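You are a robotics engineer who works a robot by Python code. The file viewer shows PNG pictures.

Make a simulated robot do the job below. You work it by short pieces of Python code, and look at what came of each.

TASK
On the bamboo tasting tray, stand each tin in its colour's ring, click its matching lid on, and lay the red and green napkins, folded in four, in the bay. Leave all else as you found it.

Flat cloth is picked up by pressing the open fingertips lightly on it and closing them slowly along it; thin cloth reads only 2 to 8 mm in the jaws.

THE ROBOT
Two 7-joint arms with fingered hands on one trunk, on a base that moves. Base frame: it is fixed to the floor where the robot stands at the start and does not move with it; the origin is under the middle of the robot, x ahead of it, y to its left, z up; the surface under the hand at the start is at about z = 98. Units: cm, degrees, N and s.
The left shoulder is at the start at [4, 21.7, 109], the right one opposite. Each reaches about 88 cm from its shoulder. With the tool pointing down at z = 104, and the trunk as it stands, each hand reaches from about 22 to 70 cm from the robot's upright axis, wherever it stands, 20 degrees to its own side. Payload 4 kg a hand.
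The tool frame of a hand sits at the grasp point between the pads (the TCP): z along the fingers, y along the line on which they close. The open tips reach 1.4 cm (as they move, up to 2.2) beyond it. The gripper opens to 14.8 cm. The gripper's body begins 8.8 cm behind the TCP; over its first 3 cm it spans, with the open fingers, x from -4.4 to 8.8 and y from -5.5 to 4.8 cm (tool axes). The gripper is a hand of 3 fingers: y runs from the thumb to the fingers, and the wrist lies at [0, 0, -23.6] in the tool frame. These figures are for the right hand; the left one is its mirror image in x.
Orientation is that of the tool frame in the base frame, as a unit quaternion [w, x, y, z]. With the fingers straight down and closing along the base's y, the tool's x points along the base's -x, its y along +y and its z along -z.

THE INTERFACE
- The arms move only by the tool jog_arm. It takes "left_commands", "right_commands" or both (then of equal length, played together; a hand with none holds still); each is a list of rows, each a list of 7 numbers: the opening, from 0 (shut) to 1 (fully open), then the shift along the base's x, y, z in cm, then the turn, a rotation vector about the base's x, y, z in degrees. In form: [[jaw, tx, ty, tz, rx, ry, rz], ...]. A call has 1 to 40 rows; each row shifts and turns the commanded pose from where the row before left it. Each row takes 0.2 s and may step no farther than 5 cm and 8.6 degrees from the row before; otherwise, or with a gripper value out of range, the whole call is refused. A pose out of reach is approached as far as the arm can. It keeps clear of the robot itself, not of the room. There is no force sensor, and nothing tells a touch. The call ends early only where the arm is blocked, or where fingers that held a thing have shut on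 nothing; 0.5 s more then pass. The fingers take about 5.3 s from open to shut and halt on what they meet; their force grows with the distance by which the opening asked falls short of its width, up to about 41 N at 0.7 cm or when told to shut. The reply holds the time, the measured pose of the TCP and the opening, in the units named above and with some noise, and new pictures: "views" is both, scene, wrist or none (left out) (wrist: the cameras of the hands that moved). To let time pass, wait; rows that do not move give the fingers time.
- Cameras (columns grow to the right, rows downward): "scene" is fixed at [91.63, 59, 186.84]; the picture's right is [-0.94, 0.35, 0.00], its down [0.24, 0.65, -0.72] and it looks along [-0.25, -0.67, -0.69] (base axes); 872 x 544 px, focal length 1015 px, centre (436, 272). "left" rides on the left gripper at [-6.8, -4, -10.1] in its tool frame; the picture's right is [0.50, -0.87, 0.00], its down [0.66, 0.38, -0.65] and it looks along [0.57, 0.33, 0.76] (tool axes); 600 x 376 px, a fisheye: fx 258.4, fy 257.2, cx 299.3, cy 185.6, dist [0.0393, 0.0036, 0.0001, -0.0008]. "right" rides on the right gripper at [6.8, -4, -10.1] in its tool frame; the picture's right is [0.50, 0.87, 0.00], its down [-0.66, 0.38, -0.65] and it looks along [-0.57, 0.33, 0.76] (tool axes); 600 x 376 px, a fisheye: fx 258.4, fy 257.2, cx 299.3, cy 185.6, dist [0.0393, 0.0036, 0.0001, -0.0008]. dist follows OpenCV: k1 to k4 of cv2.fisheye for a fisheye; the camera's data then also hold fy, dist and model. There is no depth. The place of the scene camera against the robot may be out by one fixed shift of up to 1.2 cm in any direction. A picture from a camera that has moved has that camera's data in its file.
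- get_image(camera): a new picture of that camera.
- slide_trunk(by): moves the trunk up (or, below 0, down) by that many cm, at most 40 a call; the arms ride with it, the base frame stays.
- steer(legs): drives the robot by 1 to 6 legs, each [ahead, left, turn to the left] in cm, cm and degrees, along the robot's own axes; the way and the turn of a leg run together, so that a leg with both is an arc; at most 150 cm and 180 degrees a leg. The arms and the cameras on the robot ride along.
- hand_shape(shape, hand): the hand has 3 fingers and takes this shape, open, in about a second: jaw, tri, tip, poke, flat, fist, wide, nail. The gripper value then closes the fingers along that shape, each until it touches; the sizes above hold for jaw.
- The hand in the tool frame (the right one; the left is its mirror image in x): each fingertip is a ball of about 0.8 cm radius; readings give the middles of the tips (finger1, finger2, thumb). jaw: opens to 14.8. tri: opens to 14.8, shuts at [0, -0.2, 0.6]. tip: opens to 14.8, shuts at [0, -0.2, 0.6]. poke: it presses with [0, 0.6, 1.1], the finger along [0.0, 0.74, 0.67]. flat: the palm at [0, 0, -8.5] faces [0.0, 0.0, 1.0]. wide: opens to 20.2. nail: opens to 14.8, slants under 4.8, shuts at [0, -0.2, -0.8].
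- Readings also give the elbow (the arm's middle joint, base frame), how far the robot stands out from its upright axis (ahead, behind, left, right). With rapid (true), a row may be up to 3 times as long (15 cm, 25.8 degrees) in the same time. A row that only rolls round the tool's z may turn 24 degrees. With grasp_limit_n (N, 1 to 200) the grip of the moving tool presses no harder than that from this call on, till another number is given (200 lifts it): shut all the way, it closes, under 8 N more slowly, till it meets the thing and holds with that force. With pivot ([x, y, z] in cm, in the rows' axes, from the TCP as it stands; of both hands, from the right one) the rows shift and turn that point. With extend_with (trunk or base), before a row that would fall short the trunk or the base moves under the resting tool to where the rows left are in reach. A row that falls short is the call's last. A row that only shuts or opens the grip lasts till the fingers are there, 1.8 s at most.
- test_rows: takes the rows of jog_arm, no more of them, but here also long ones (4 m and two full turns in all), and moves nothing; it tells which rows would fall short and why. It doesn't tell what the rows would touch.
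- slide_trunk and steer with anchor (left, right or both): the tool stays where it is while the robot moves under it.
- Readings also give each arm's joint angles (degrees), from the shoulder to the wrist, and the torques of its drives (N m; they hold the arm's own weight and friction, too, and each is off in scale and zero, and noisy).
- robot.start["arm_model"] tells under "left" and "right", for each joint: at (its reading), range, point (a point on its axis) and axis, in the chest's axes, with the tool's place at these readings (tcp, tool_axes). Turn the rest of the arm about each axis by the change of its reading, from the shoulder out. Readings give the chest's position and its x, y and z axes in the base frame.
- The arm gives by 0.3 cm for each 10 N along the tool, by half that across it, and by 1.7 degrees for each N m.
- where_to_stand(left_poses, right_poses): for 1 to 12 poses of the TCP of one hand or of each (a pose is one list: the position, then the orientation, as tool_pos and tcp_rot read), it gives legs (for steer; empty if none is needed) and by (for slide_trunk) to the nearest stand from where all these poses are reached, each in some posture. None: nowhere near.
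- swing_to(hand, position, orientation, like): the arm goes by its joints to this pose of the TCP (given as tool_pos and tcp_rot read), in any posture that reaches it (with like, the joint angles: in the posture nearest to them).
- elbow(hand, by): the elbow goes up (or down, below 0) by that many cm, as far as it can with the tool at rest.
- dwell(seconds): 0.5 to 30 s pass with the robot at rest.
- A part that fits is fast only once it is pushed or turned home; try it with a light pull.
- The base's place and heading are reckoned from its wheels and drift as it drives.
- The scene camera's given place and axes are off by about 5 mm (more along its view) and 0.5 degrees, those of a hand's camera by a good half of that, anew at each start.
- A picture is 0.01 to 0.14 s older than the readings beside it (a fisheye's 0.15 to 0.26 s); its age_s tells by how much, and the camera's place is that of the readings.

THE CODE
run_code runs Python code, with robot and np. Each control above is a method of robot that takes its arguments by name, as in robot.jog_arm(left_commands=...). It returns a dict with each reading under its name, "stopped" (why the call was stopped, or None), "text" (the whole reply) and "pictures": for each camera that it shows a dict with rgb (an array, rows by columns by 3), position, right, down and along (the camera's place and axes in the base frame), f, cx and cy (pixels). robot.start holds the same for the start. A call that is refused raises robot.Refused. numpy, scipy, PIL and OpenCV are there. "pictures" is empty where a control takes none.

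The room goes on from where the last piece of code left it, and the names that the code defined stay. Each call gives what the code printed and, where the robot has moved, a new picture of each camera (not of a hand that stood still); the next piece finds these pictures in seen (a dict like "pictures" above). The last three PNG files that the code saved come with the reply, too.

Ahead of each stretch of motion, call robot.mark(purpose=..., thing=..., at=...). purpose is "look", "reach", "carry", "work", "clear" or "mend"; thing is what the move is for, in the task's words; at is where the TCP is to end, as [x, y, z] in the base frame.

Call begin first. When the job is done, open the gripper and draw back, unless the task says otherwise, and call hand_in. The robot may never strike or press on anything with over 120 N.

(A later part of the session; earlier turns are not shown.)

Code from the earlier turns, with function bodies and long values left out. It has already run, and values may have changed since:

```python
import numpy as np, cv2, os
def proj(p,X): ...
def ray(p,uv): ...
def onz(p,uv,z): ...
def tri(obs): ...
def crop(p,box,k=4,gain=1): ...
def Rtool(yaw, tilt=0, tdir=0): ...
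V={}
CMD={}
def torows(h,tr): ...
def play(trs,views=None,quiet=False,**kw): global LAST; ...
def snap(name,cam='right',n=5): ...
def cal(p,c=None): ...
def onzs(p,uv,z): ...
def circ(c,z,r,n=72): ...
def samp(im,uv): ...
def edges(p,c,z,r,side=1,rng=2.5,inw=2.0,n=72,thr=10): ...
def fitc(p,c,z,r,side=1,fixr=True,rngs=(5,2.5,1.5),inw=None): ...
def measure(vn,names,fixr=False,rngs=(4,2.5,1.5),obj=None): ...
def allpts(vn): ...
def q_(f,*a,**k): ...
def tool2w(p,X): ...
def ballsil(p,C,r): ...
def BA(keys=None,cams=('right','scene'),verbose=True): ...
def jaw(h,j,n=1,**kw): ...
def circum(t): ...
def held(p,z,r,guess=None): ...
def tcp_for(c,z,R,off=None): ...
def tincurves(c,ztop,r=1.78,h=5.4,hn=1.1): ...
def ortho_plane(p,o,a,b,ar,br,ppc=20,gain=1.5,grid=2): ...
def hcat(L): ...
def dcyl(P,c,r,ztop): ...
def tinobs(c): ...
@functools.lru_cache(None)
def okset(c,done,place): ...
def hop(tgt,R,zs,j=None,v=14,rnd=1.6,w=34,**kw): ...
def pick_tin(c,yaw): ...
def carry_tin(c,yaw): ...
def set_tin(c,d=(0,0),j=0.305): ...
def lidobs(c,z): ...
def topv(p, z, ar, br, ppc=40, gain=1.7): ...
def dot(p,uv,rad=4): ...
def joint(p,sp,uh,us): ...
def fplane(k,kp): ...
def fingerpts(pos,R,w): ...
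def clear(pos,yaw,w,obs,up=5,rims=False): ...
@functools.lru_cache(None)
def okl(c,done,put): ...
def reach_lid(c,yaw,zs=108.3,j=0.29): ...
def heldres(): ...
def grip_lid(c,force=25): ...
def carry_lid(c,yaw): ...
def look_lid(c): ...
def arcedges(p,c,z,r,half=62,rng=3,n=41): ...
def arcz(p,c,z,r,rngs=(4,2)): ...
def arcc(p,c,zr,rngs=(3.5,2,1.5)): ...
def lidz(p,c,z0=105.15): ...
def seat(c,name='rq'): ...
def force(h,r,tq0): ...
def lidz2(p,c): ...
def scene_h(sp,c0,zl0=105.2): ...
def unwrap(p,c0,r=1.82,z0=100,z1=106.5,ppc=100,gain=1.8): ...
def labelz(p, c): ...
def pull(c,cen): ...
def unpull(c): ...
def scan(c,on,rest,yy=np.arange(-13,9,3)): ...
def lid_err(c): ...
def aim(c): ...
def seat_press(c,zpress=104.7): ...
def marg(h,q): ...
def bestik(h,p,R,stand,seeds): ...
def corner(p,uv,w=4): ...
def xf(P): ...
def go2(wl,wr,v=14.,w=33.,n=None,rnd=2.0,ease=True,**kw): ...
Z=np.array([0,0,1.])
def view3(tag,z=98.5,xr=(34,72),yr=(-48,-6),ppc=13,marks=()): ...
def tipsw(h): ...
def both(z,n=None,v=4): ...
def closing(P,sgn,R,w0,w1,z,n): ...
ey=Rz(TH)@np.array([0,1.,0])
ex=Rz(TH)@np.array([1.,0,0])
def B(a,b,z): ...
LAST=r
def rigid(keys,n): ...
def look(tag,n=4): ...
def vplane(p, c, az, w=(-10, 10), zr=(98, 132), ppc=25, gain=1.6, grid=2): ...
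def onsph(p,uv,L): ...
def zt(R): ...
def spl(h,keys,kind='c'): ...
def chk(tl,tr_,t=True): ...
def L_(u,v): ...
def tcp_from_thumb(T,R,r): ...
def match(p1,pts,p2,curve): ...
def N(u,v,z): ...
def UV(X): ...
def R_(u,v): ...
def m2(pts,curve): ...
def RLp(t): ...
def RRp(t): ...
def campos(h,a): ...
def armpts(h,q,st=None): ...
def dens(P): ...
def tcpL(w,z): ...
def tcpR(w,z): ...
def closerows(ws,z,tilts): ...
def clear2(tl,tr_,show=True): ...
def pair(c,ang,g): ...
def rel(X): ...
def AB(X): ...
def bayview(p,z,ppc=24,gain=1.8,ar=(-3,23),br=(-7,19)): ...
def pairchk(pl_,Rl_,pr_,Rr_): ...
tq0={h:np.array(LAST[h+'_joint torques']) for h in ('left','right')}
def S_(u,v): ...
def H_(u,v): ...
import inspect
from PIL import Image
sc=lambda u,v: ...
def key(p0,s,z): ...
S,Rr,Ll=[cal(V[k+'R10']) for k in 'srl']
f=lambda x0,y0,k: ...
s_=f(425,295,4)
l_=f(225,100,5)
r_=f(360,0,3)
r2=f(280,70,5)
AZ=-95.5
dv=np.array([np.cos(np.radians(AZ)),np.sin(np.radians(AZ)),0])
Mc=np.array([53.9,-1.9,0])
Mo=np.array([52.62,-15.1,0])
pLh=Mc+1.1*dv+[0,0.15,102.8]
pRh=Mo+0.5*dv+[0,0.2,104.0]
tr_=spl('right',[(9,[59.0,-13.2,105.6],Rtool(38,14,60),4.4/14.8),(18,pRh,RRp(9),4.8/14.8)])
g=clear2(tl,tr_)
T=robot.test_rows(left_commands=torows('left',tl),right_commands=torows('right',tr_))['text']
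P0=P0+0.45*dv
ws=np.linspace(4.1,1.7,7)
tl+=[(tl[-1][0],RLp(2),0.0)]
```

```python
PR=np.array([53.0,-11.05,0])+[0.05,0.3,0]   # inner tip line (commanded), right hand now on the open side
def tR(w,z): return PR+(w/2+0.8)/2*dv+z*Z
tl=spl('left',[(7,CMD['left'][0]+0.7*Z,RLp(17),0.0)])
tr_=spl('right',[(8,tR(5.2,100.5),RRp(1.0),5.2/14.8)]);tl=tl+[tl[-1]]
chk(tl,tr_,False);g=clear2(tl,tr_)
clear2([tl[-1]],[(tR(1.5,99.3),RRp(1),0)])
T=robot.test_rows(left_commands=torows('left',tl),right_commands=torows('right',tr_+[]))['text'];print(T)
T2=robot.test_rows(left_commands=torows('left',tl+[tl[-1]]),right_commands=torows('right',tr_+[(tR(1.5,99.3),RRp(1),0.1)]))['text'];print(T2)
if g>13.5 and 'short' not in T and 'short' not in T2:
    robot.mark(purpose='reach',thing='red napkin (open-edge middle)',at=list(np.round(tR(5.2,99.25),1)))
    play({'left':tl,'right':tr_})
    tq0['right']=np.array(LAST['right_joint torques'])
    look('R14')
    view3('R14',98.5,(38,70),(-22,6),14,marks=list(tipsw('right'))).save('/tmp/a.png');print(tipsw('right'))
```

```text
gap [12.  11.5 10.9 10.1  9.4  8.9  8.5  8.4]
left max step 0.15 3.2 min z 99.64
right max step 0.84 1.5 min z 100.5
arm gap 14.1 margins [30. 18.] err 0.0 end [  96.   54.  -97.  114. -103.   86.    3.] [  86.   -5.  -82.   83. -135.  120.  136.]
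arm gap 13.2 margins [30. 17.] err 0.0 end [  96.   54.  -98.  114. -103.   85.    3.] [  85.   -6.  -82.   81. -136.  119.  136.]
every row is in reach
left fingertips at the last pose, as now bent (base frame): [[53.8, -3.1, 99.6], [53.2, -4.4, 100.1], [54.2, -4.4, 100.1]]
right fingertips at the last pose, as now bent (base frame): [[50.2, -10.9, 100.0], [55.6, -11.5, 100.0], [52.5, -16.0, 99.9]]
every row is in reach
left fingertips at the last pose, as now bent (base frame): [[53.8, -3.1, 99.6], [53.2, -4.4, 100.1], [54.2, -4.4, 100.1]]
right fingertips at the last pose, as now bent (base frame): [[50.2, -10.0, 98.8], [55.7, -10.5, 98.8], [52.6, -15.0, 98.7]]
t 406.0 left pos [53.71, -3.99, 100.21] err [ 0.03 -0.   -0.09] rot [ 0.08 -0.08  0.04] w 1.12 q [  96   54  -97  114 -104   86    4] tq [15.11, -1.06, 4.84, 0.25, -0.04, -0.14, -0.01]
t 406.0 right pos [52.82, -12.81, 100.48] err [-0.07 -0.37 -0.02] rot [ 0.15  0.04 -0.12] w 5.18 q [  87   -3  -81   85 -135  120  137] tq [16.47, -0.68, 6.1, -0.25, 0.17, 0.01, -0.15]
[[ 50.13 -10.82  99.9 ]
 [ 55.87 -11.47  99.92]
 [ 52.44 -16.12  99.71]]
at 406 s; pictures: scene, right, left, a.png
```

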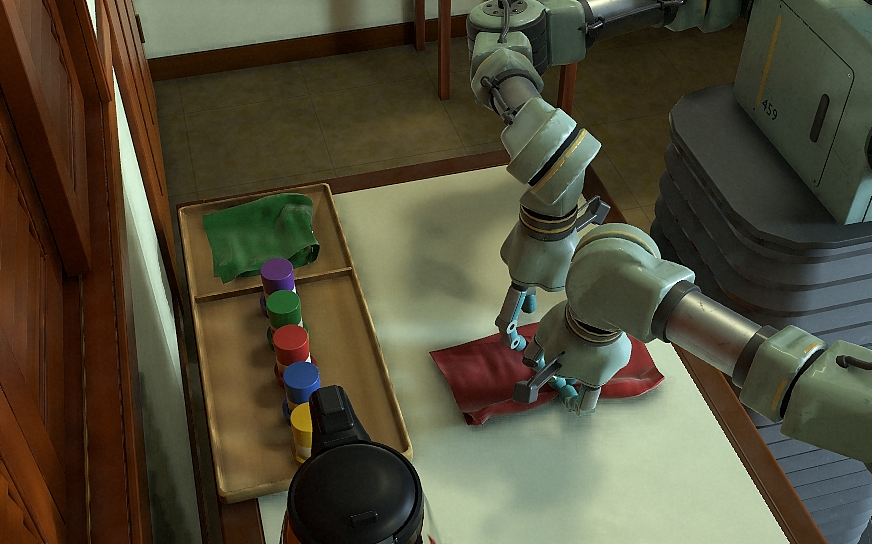

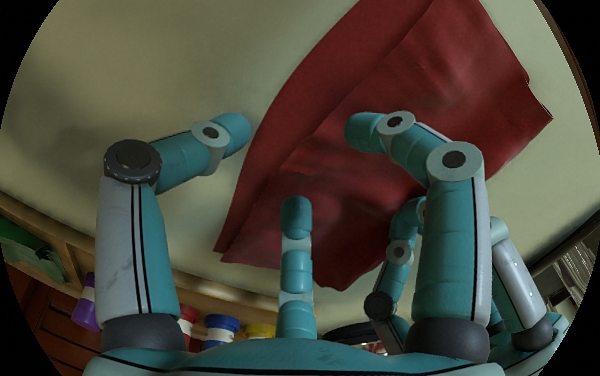

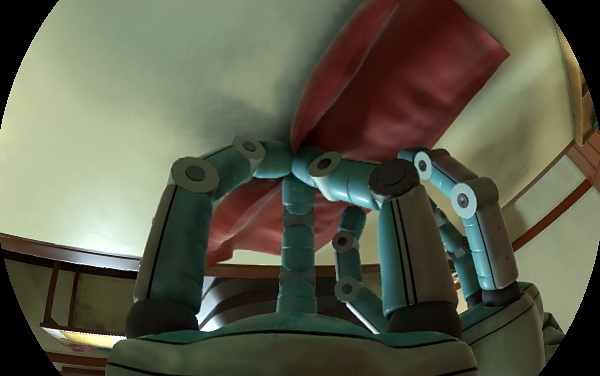

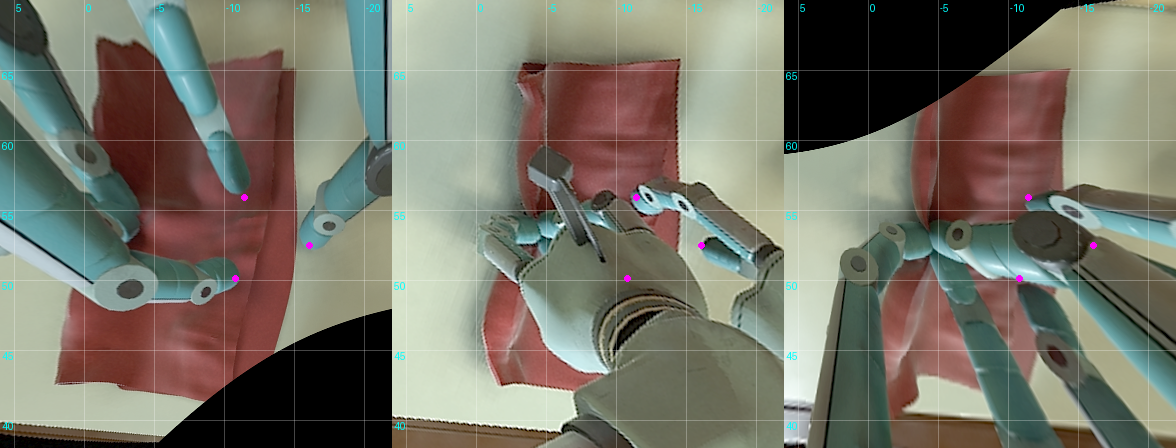

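```python
PR=PR-0.3*dv
robot.mark(purpose='work',thing='red napkin (pinch both layers at the open edge)',at=list(np.round(tR(1.5,99.22),1)))
play({'right':spl('right',[(3,tR(5.2,99.25),RRp(1.0),5.2/14.8)])})
F=force('right',LAST,tq0['right'])[0];print(F,tipsw('right'))
snap('rR15','right',3)
if F<14:
    ws=np.arange(4.8,1.3,-0.38)
    tr_=[(tR(w,99.25-0.08*(5.2-w)/3.8)+0.3*(5.2-w)/3.8*dv,RRp(1.0),w/14.8) for w in ws]
    tr_+=[(tr_[-1][0],RRp(1.0),0.0)]
    try: play({'right':tr_})
    except RuntimeError: pass
    print(force('right',LAST,tq0['right'])[0],tipsw('right'),LAST['left_width'])
    look('R16')
    hcat([crop(V['rR15'],(180,40,440,280),2,1.9),crop(V['rR16'],(180,40,440,280),2,1.9)]).save('/tmp/b.png')
    view3('R16',98.6,(38,70),(-22,6),14,marks=list(tipsw('right'))).save('/tmp/a.png')
```

```text
t 407.1 right pos [52.83, -12.53, 99.53] err [-0.09 -0.39  0.28] rot [ 0.26  0.04 -0.12] w 5.25 q [  86   -4  -82   85 -136  119  137] tq [15.02, -1.03, 4.51, -0.55, 0.31, 0.03, -0.12]
4.1506795556139195 [[ 50.14 -10.53  98.95]
 [ 55.88 -11.19  98.97]
 [ 52.45 -15.84  98.76]]
t 411.9 right pos [52.91, -11.9, 99.16] err [-0.07 -0.41 -0.01] rot [ 0.27  0.15 -0.11] w 1.89 q [  85   -4  -82   84 -136  119  137] tq [16.33, -0.9, 6.02, -0.33, 0.16, 0.08, -0.12]
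0.3023466213435138 [[ 52.29 -11.63  99.17]
 [ 53.71 -11.58  99.12]
 [ 52.79 -12.86  99.06]] 1.12
at 412 s; pictures: scene, right, b.png, a.png
```

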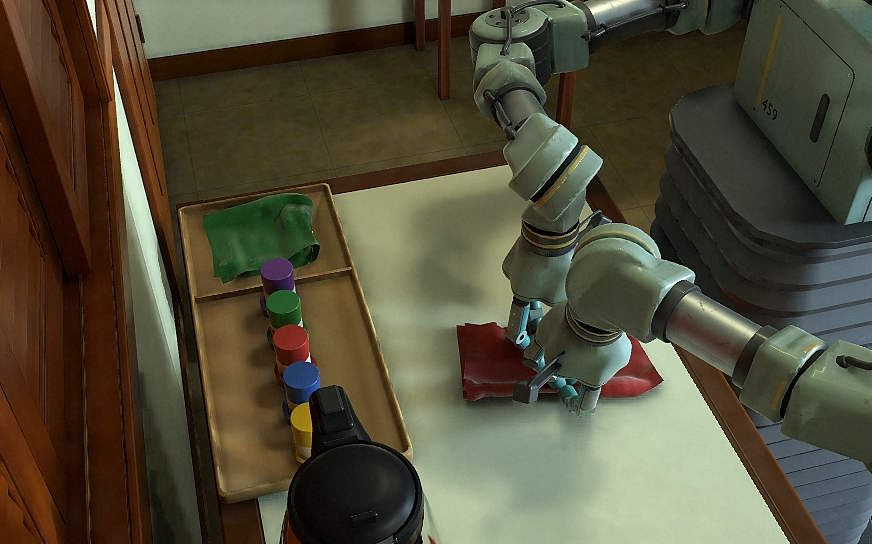

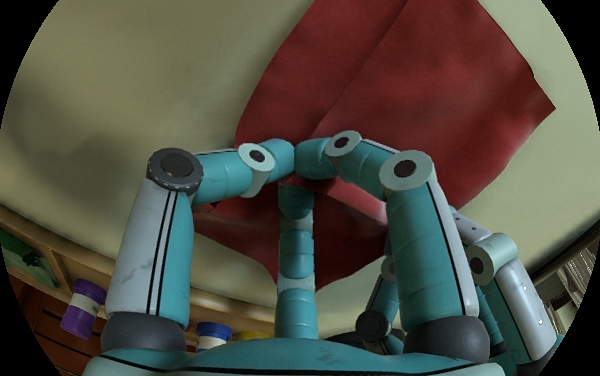

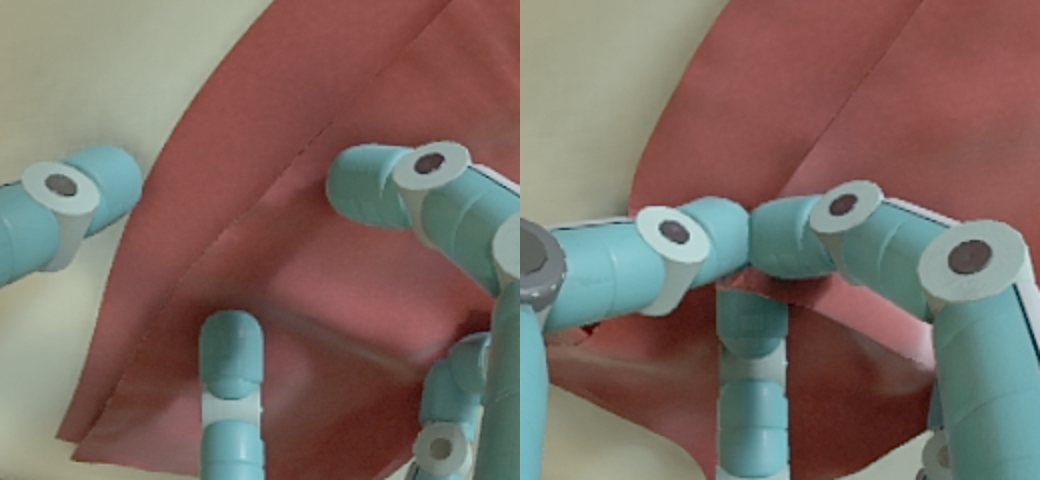

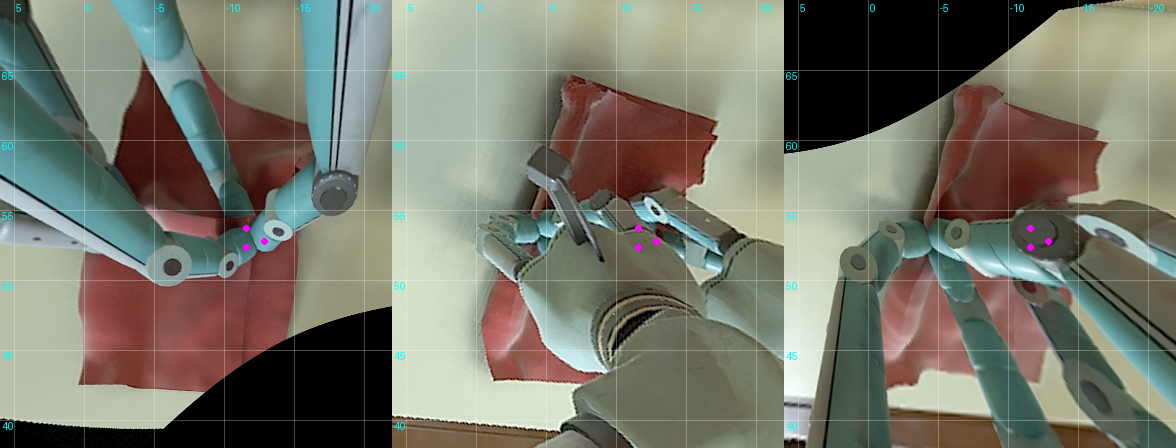

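```python
tl=spl('left',[(7,CMD['left'][0]+4.7*Z,RLp(16),0.0)])
p=CMD['right'][0].copy();p[2]=104.9
tr_=spl('right',[(7,p+0.2*dv,RRp(10),0.0)])
chk(tl,tr_,True);g=clear2(tl,tr_)
robot.mark(purpose='work',thing='red napkin (second fold: lift by the middle line)',at=list(np.round(p,1)))
play({'left':tl,'right':tr_})
look('R17')
hcat([crop(V['rR17'],(130,0,520,330),2,1.9)]).save('/tmp/b.png')
crop(V['sR17'],(425,270,685,430),4,1.9).save('/tmp/a.png')
```

```text
gap [7.5 7.5 7.5 7.6 7.6 7.6 7.6]
left max step 1.0 0.2 min z 100.56
right max step 1.22 1.9 min z 99.49
every row is in reach
left fingertips at the last pose, as now bent (base frame): [[53.8, -3.1, 104.3], [53.2, -4.4, 104.8], [54.2, -4.4, 104.8]]
right fingertips at the last pose, as now bent (base frame): [[52.3, -11.8, 105.0], [53.8, -11.8, 104.9], [52.8, -12.9, 104.7]]
arm gap 13.3 margins [30. 17.] err 0.0 end [ 102.   54.  -96.  113. -101.   92.    1.] [  86.   -1.  -74.   87. -133.  118.  138.]
t 413.8 left pos [53.67, -3.99, 104.87] err [-0.01 -0.   -0.13] rot [ 0.12  0.27 -0.12] w 1.12 q [ 102   53  -95  113 -101   92    2] tq [15.7, -2.28, 4.9, -0.91, -0.13, -0.05, -0.03]
t 413.8 right pos [52.93, -12.1, 104.86] err [-0.03 -0.41 -0.04] rot [-0.11  0.26 -0.  ] w 1.89 q [  86    0  -73   89 -134  119  137] tq [17.4, 0.69, 6.64, 0.05, 0.28, 0.2, -0.14]
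at 414 s; pictures: scene, right, left, b.png, a.png
```

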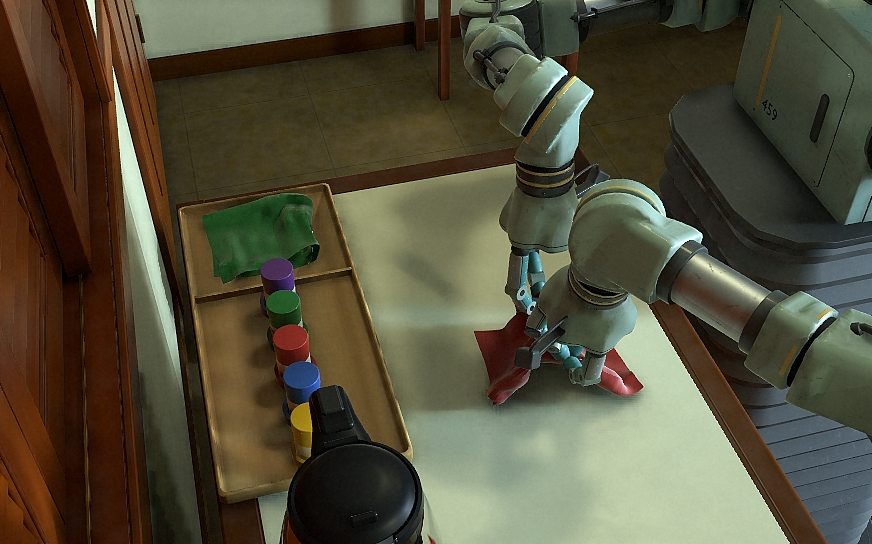

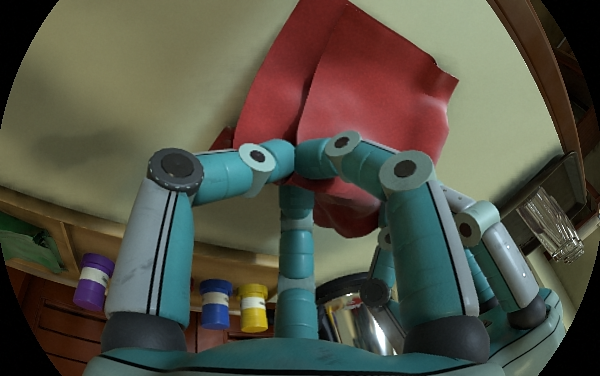

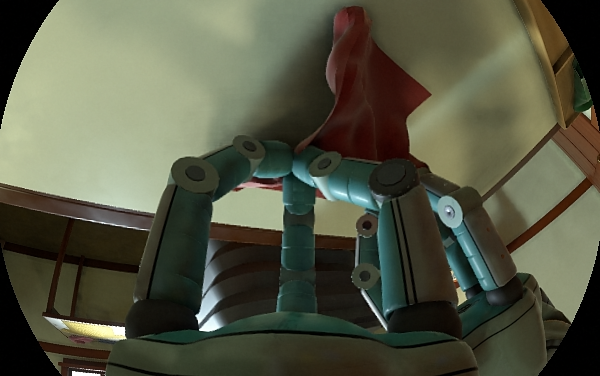

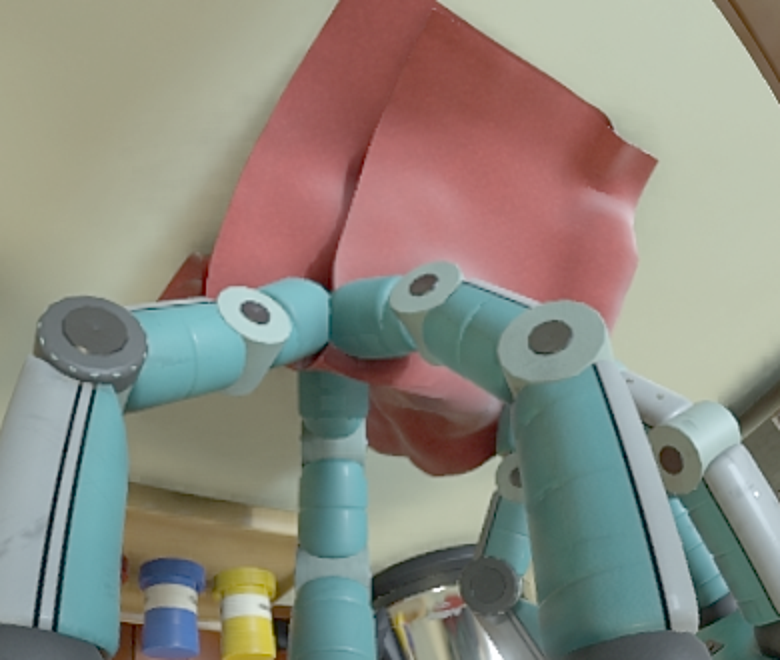

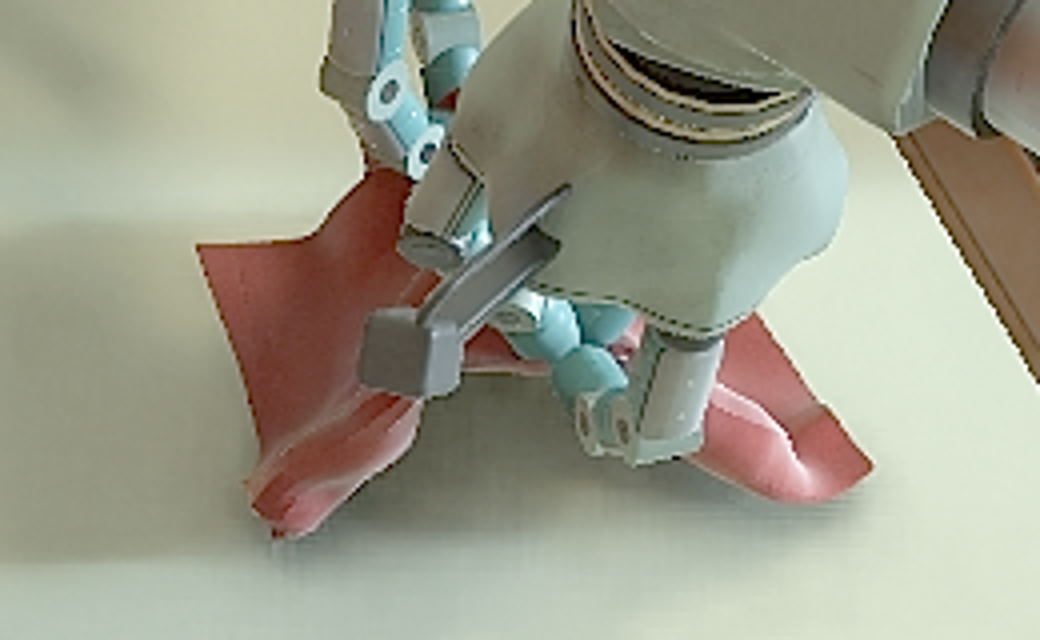

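```python
print(list(V.keys())[-75:])
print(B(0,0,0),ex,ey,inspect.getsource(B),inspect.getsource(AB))
hcat([bayview(cal(V['sR17']),99.6),bayview(cal(V['sR17']),101.2)]).save('/tmp/a.png')
crop(V['sR17'],(170,170,360,310),5,1.9).save('/tmp/b.png')
```

```text
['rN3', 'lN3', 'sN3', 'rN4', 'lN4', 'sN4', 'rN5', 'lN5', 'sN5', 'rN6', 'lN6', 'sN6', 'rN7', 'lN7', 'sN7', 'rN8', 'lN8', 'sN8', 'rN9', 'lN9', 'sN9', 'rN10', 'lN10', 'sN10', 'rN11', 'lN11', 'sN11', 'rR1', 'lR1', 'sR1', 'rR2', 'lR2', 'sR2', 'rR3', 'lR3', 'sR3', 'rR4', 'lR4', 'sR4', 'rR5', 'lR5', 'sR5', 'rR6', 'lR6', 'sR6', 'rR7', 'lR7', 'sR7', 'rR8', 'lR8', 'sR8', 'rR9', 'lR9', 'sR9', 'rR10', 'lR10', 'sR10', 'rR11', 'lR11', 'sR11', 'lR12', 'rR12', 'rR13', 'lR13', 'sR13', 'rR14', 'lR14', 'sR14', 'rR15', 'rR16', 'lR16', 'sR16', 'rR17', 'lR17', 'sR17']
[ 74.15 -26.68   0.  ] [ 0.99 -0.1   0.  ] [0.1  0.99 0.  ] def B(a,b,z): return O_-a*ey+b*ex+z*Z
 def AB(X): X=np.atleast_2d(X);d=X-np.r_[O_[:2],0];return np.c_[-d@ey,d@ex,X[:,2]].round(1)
at 414 s; pictures: a.png, b.png
```

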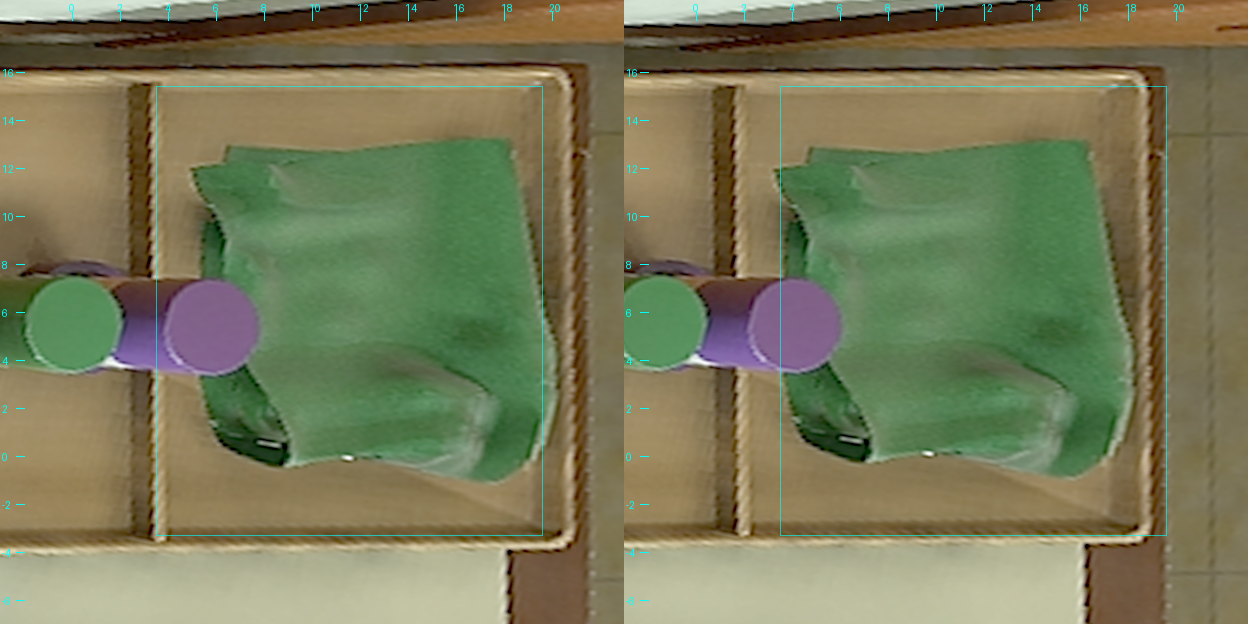

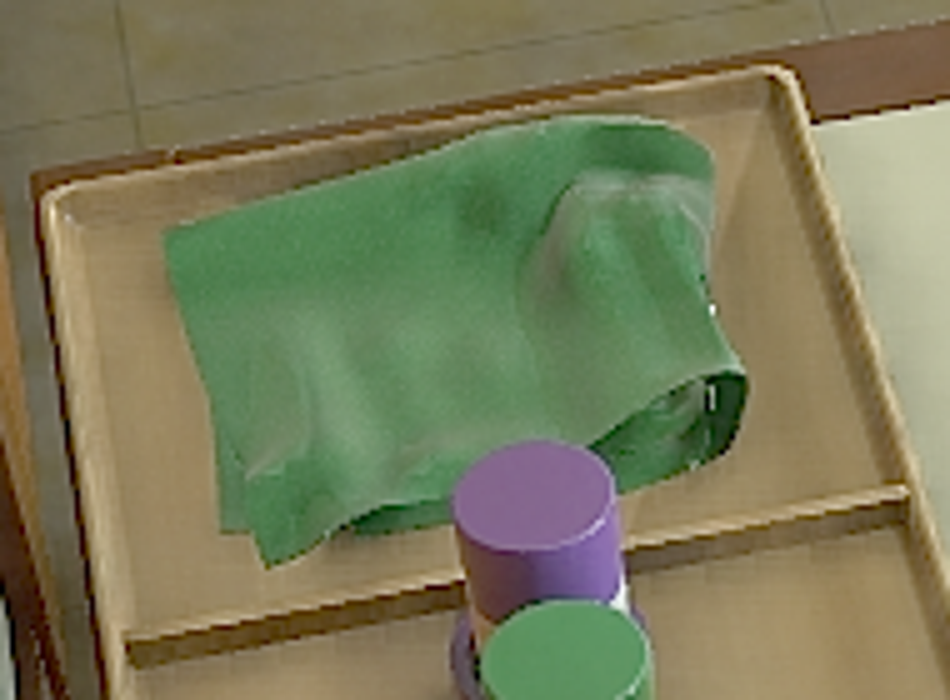

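```python
pl,pr=CMD['left'][0].copy(),CMD['right'][0].copy()
print(np.linalg.norm(pl-pr))
d1=np.array([0.2,-0.5,5.3]);d2=np.array([1.2,-3.6,10.0])
tl=spl('left',[(6,pl+d1,RLp(15.5)),(12,pl+d2,Rtool(54.5,15.5,-86))])
tr_=spl('right',[(6,pr+d1,RRp(11)),(12,pr+d2+[0,0,0.0],Rtool(-5.5,12.5,72))])
chk(tl,tr_,True);g=clear2(tl,tr_)
robot.mark(purpose='carry',thing='red napkin, folded in four, to the bay',at=list(np.round(tr_[-1][0],1)))
play({'left':tl,'right':tr_})
look('R18')
hcat([crop(V['rR18'],(150,20,480,300),2,1.9),crop(V['lR18'],(150,20,480,300),2,1.9)]).save('/tmp/b.png')
crop(V['sR18'],(445,210,665,400),4,1.9).save('/tmp/a.png')
```

```text
7.737277519693408
gap [7.6 7.6 7.6 7.6 7.6 7.6 7.6 7.6 7.6 7.6 7.6 7.6]
left max step 1.34 0.6 min z 105.22
right max step 1.34 0.7 min z 105.12
every row is in reach
left fingertips at the last pose, as now bent (base frame): [[55.0, -6.7, 114.3], [54.4, -8.0, 114.8], [55.4, -8.0, 114.8]]
right fingertips at the last pose, as now bent (base frame): [[53.5, -15.4, 115.0], [54.9, -15.4, 115.0], [54.0, -16.5, 114.6]]
arm gap 15.9 margins [31. 21.] err 0.0 end [112.  46. -92. 106. -98. 101.   1.] [  96.    3.  -68.   87. -129.  124.  132.]
t 416.9 left pos [54.88, -7.63, 114.94] err [-0.   -0.04 -0.06] rot [-0.05  0.08  0.02] w 1.12 q [112  46 -91 107 -98 102   1] tq [16.29, -3.41, 4.67, -2.45, -0.12, -0.05, -0.03]
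t 416.9 right pos [54.09, -15.67, 114.85] err [-0.07 -0.38 -0.05] rot [0.12 0.39 0.24] w 1.89 q [  96    5  -68   89 -128  124  132] tq [17.49, 1.68, 6.05, -0.96, 0.17, 0.1, -0.09]
at 417 s; pictures: scene, right, left, b.png, a.png
```

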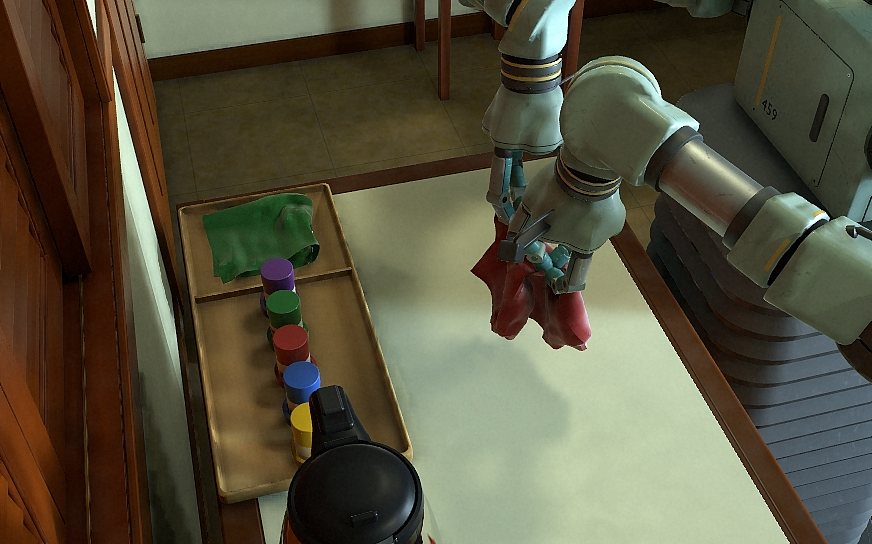

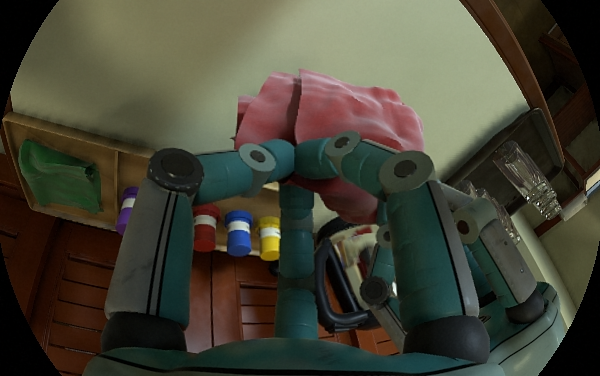

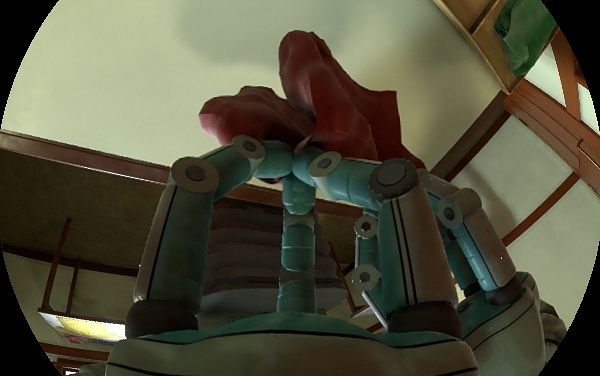

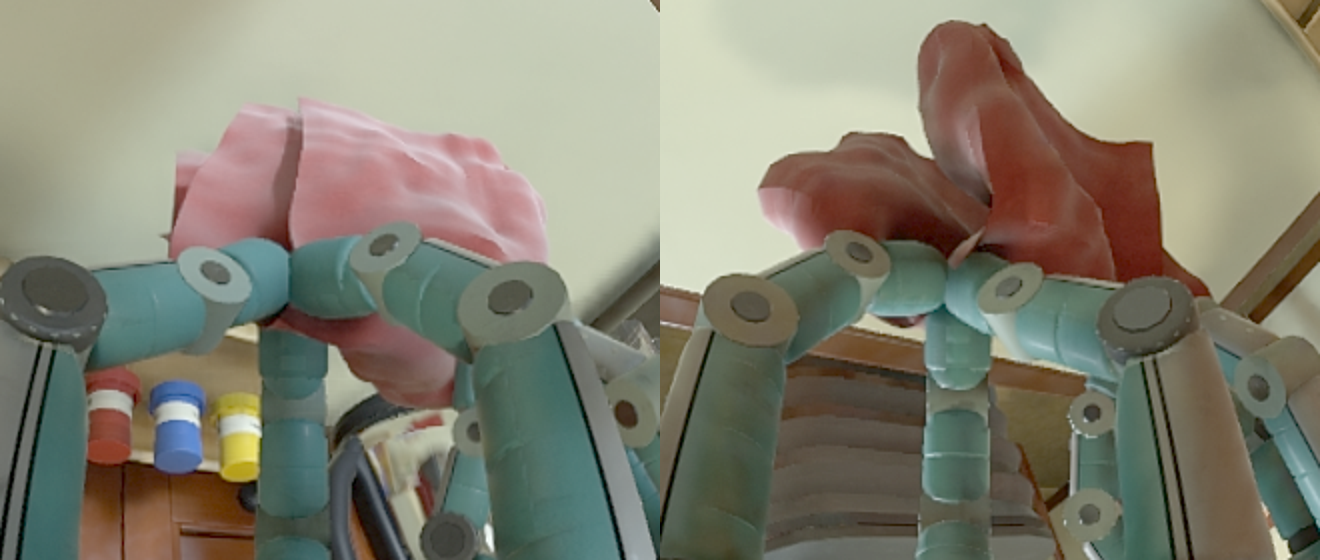

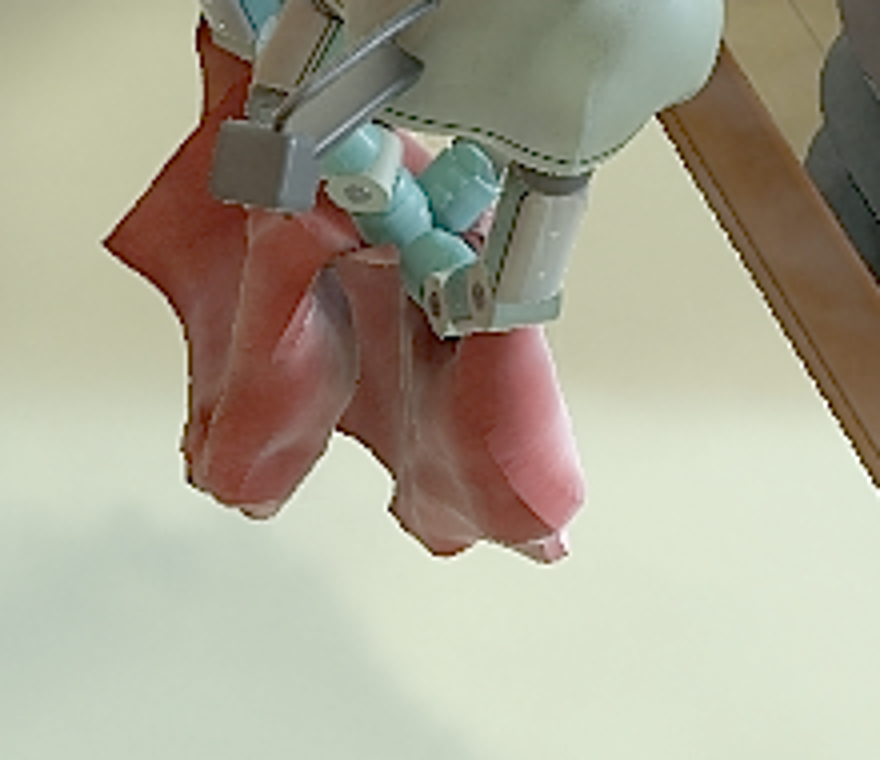

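```python
S,Rr,Ll=[cal(V[k+'R18']) for k in 'srl']
s_=f(445,210,4);r_=f(150,20,2);l_=lambda u,v:f(150,20,2)(u-660,v)
print('far open outer',tri([(S,s_(103,243)),(Ll,l_(1152,142))]))
print('far crease end',tri([(S,s_(262,518)),(Ll,l_(960,20))]))
print('near crease end',tri([(S,s_(552,562)),(Ll,l_(770,165))]))
print('near crease end b',tri([(S,s_(450,555)),(Ll,l_(860,133))]))
print('near crease end c',tri([(S,s_(450,555)),(Rr,r_(450,135))]))
for k in ['N6','N7','N8','N9','N10','N11']: print(k,V['l'+k]['tp'],V['r'+k]['tp'])
hcat([Image.fromarray(V['sN7']['rgb']).crop((150,100,700,420)),Image.fromarray(V['sN8']['rgb']).crop((150,100,700,420))]).save('/tmp/a.png')
hcat([crop(V['lN8'],(100,0,500,300),2,1.7),crop(V['rN8'],(100,0,500,300),2,1.7)]).save('/tmp/b.png')
```

```text
far open outer (array([ 58.95, -19.07, 104.96]), [np.float64(0.06292843147884263), np.float64(0.0629284314788376)])
far crease end (array([ 59.81,  -7.39, 105.88]), [np.float64(0.591294030023272), np.float64(0.5912940300232793)])
near crease end (array([ 52.76,  -3.12, 105.52]), [np.float64(0.07956934920235707), np.float64(0.07956934920235012)])
near crease end b (array([ 53.71,  -6.78, 102.36]), [np.float64(0.09208645122772785), np.float64(0.09208645122773328)])
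near crease end c (array([ 52.91,  -6.34, 102.52]), [np.float64(0.8341314551258572), np.float64(0.8341314551258509)])
N6 [ 52.47 -23.55  99.35] [ 50.24 -31.54  99.89]
N7 [ 52.64 -23.1  103.91] [ 50.02 -31.97 103.95]
N8 [ 60.05 -26.5  114.46] [ 57.81 -36.06 114.39]
N9 [ 84.58 -35.28 113.66] [ 83.37 -44.77 113.68]
N10 [ 74.05 -34.13 101.47] [ 72.99 -43.65 101.7 ]
N11 [ 70.67 -33.2  107.03] [ 69.44 -43.81 107.2 ]
at 417 s; pictures: a.png, b.png
```

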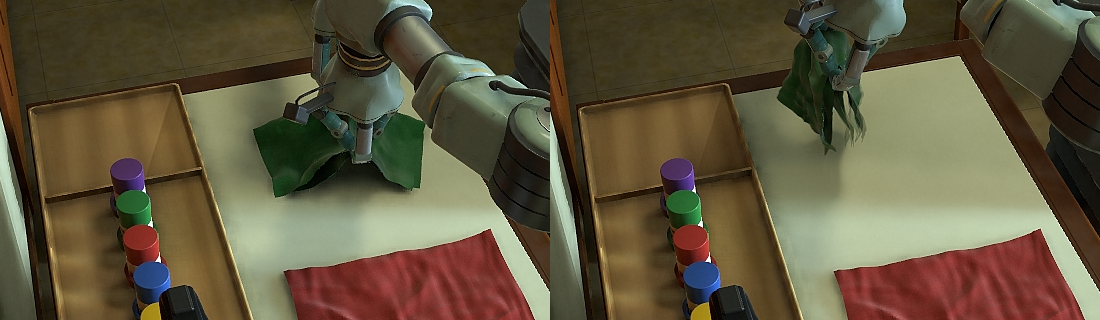

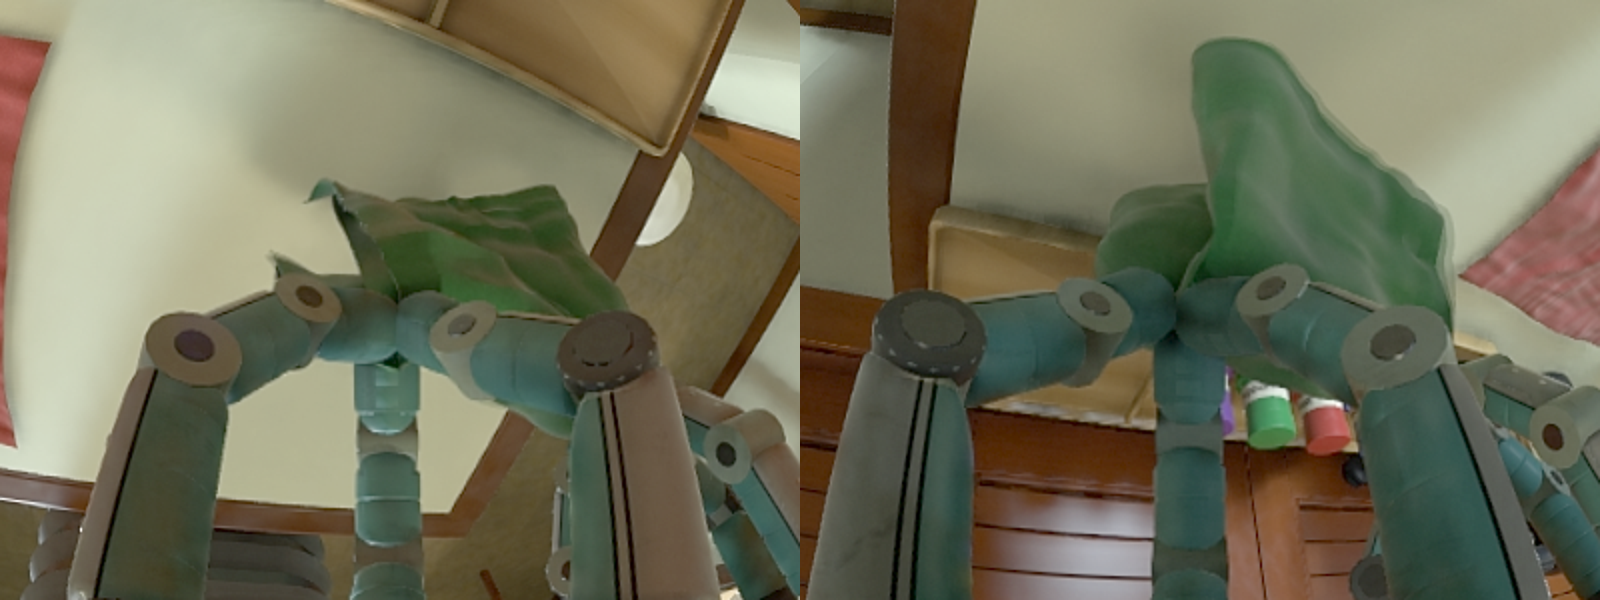

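```python
pR=np.array(LAST['right_tool_pos']);pL=np.array(LAST['left_tool_pos'])
def atd(p,uv,c,L):
    d=ray(p,uv);o=p['position']-c;b=d@o;t=-b+np.sqrt(b*b-(o@o-L*L));return p['position']+t*d
for n,uv,L in (('near inner open',(240,105),13.0),('near outer open',(301,97),12.5),('far inner open',(178,152),11.5),('near edge mid',(440,135),14.5),('near crease',(540,190),15.5)):
    print(n,[atd(Rr,r_(*uv),pR,L+e).round(1) for e in (-1,0,1)])
print(proj(Rr,[58.95,-19.07,104.96]),r_(178,152),proj(Rr,[52.76,-3.12,105.52]),proj(Rr,[53.71,-6.78,102.36]))
crop(V['rR18'],(220,50,440,230),5,1.5).save('/tmp/a.png')
crop(V['lR18'],(185,20,435,200),5,2.2).save('/tmp/b.png')
```

```text
near inner open [array([ 54.5, -16. , 102.9]), array([ 54.9, -15.8, 101.9]), array([ 55.3, -15.5, 100.9])]
near outer open [array([ 53. , -13.9, 103.5]), array([ 53.3, -13.6, 102.5]), array([ 53.6, -13.2, 101.6])]
far inner open [array([ 56.5, -18. , 104.9]), array([ 57. , -17.9, 103.9]), array([ 57.5, -17.8, 103. ])]
near edge mid [array([ 51.9,  -7.6, 104.3]), array([ 52.2,  -7. , 103.4]), array([ 52.4,  -6.4, 102.5])]
near crease [array([ 51.2,  -3.6, 107.3]), array([ 51.5,  -2.8, 106.6]), array([ 51.7,  -2.1, 105.8])]
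[218.32 117.41] (238.6, 95.6) [404.29 117.61] [359.21  95.56]
at 417 s; pictures: a.png, b.png
```

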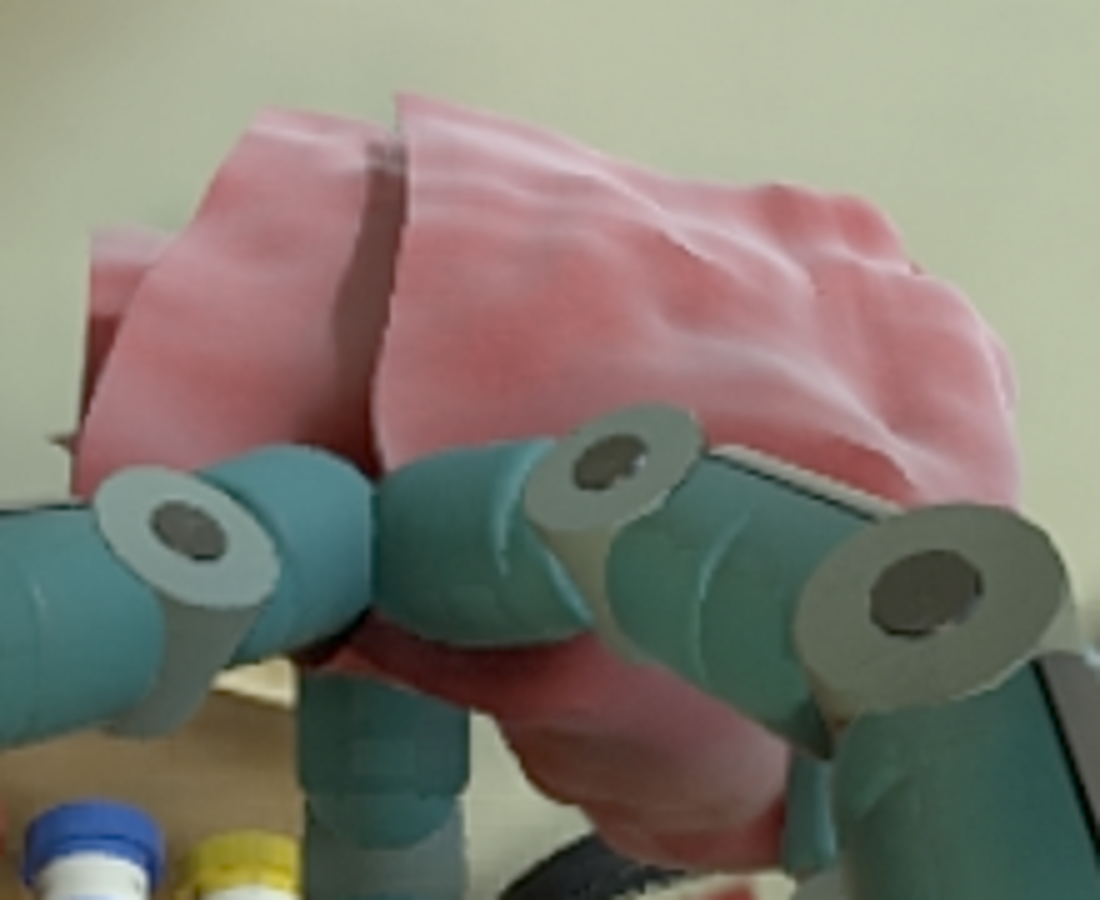

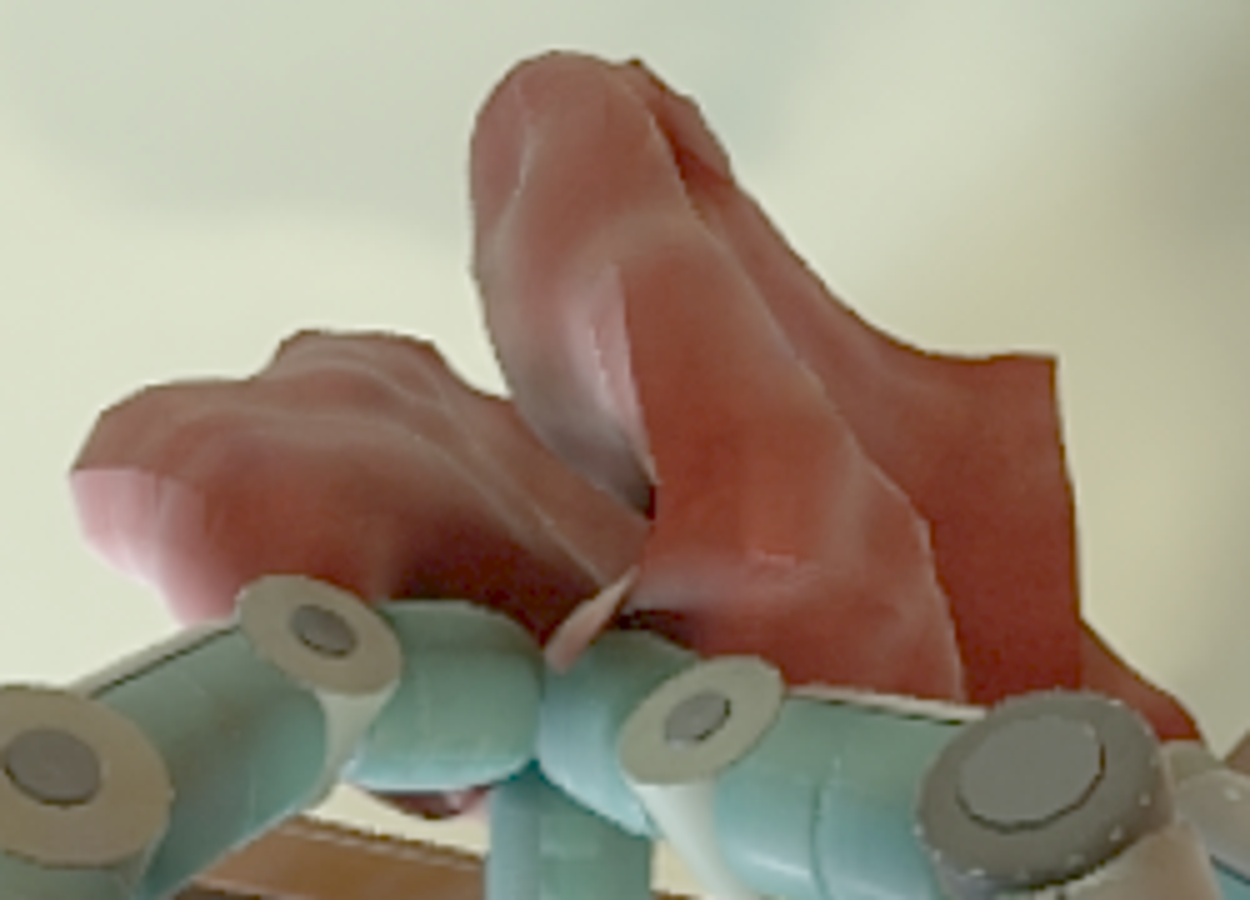

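```python
G=7.75
def K(c,ang,g=G,dz=0):
    a,b=pair(c,ang,g);a[2]-=dz/2;b[2]+=dz/2;return a,b
keys=[(7,K([58.5,-22.5,116.0],-6.5),Rtool(57,21,-58),Rtool(-6,17,45)),
      (14,K([69.5,-33.5,117.0],-6.5),Rtool(61,34,-34),Rtool(-6,26,22)),
      (24,K(B(11.6,10.5,117.0),-5.8),Rtool(66,49,-23),Rtool(-6,37,12))]
tl=spl('left',[(k[0],k[1][0],k[2]) for k in keys]);tr_=spl('right',[(k[0],k[1][1],k[3]) for k in keys])
chk(tl,tr_,True);g=clear2(tl,tr_)
print(np.c_[AB([t[0] for t in tl]),AB([t[0] for t in tr_])])
```

```text
gap [7.6 7.6 7.6 7.6 7.6 7.6 7.6 7.6 7.6 7.6 7.6 7.6 7.6 7.6 7.6 7.6 7.6 7.6 7.6 7.6 7.6 7.6 7.6 7.6]
left max step 2.4 2.5 min z 115.03
right max step 2.39 1.8 min z 114.94
every row is in reach
left fingertips at the last pose, as now bent (base frame): [[84.1, -34.6, 116.3], [83.6, -36.0, 116.6], [84.3, -35.7, 117.2]]
right fingertips at the last pose, as now bent (base frame): [[82.5, -43.2, 116.7], [83.7, -43.2, 117.5], [83.0, -44.4, 116.8]]
arm gap 15.6 margins [18. 27.] err 0.0 end [ 100.   -5.  -91.   40. -126.   64.   18.] [  95.   16.  -67.   45. -136.   88.   91.]
[[-16.7 -21.  115.   -9.  -20.9 114.9]
 [-15.7 -20.6 115.1  -8.  -20.6 115. ]
 [-14.3 -20.1 115.2  -6.6 -20.  115.2]
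 [-12.5 -19.3 115.4  -4.8 -19.3 115.4]
 [-10.5 -18.3 115.6  -2.8 -18.4 115.6]
 [ -8.5 -17.2 115.8  -0.7 -17.3 115.8]
 [ -6.5 -15.9 116.    1.3 -16.  116. ]
 [ -4.6 -14.5 116.2   3.2 -14.7 116.2]
 [ -2.9 -13.  116.4   4.9 -13.1 116.4]
 [ -1.4 -11.4 116.5   6.4 -11.5 116.6]
 [  0.   -9.6 116.7   7.8  -9.7 116.7]
 [  1.3  -7.8 116.8   9.   -7.9 116.8]
 [  2.4  -5.9 116.9  10.1  -6.  116.9]
 [  3.4  -3.9 117.   11.1  -4.  117. ]
 [  4.3  -1.9 117.1  12.   -1.9 117.1]
 [  5.    0.2 117.1  12.8   0.1 117.1]
 [  5.7   2.2 117.1  13.4   2.1 117.1]
 [  6.3   4.1 117.1  14.    4.  117.1]
 [  6.7   5.8 117.1  14.5   5.8 117.1]
 [  7.1   7.4 117.1  14.8   7.3 117.1]
 [  7.4   8.7 117.   15.1   8.6 117. ]
 [  7.6   9.6 117.   15.3   9.6 117. ]
 [  7.7  10.3 117.   15.4  10.3 117. ]
 [  7.7  10.5 117.   15.5  10.5 117. ]]
at 417 s; pictures: scene
```

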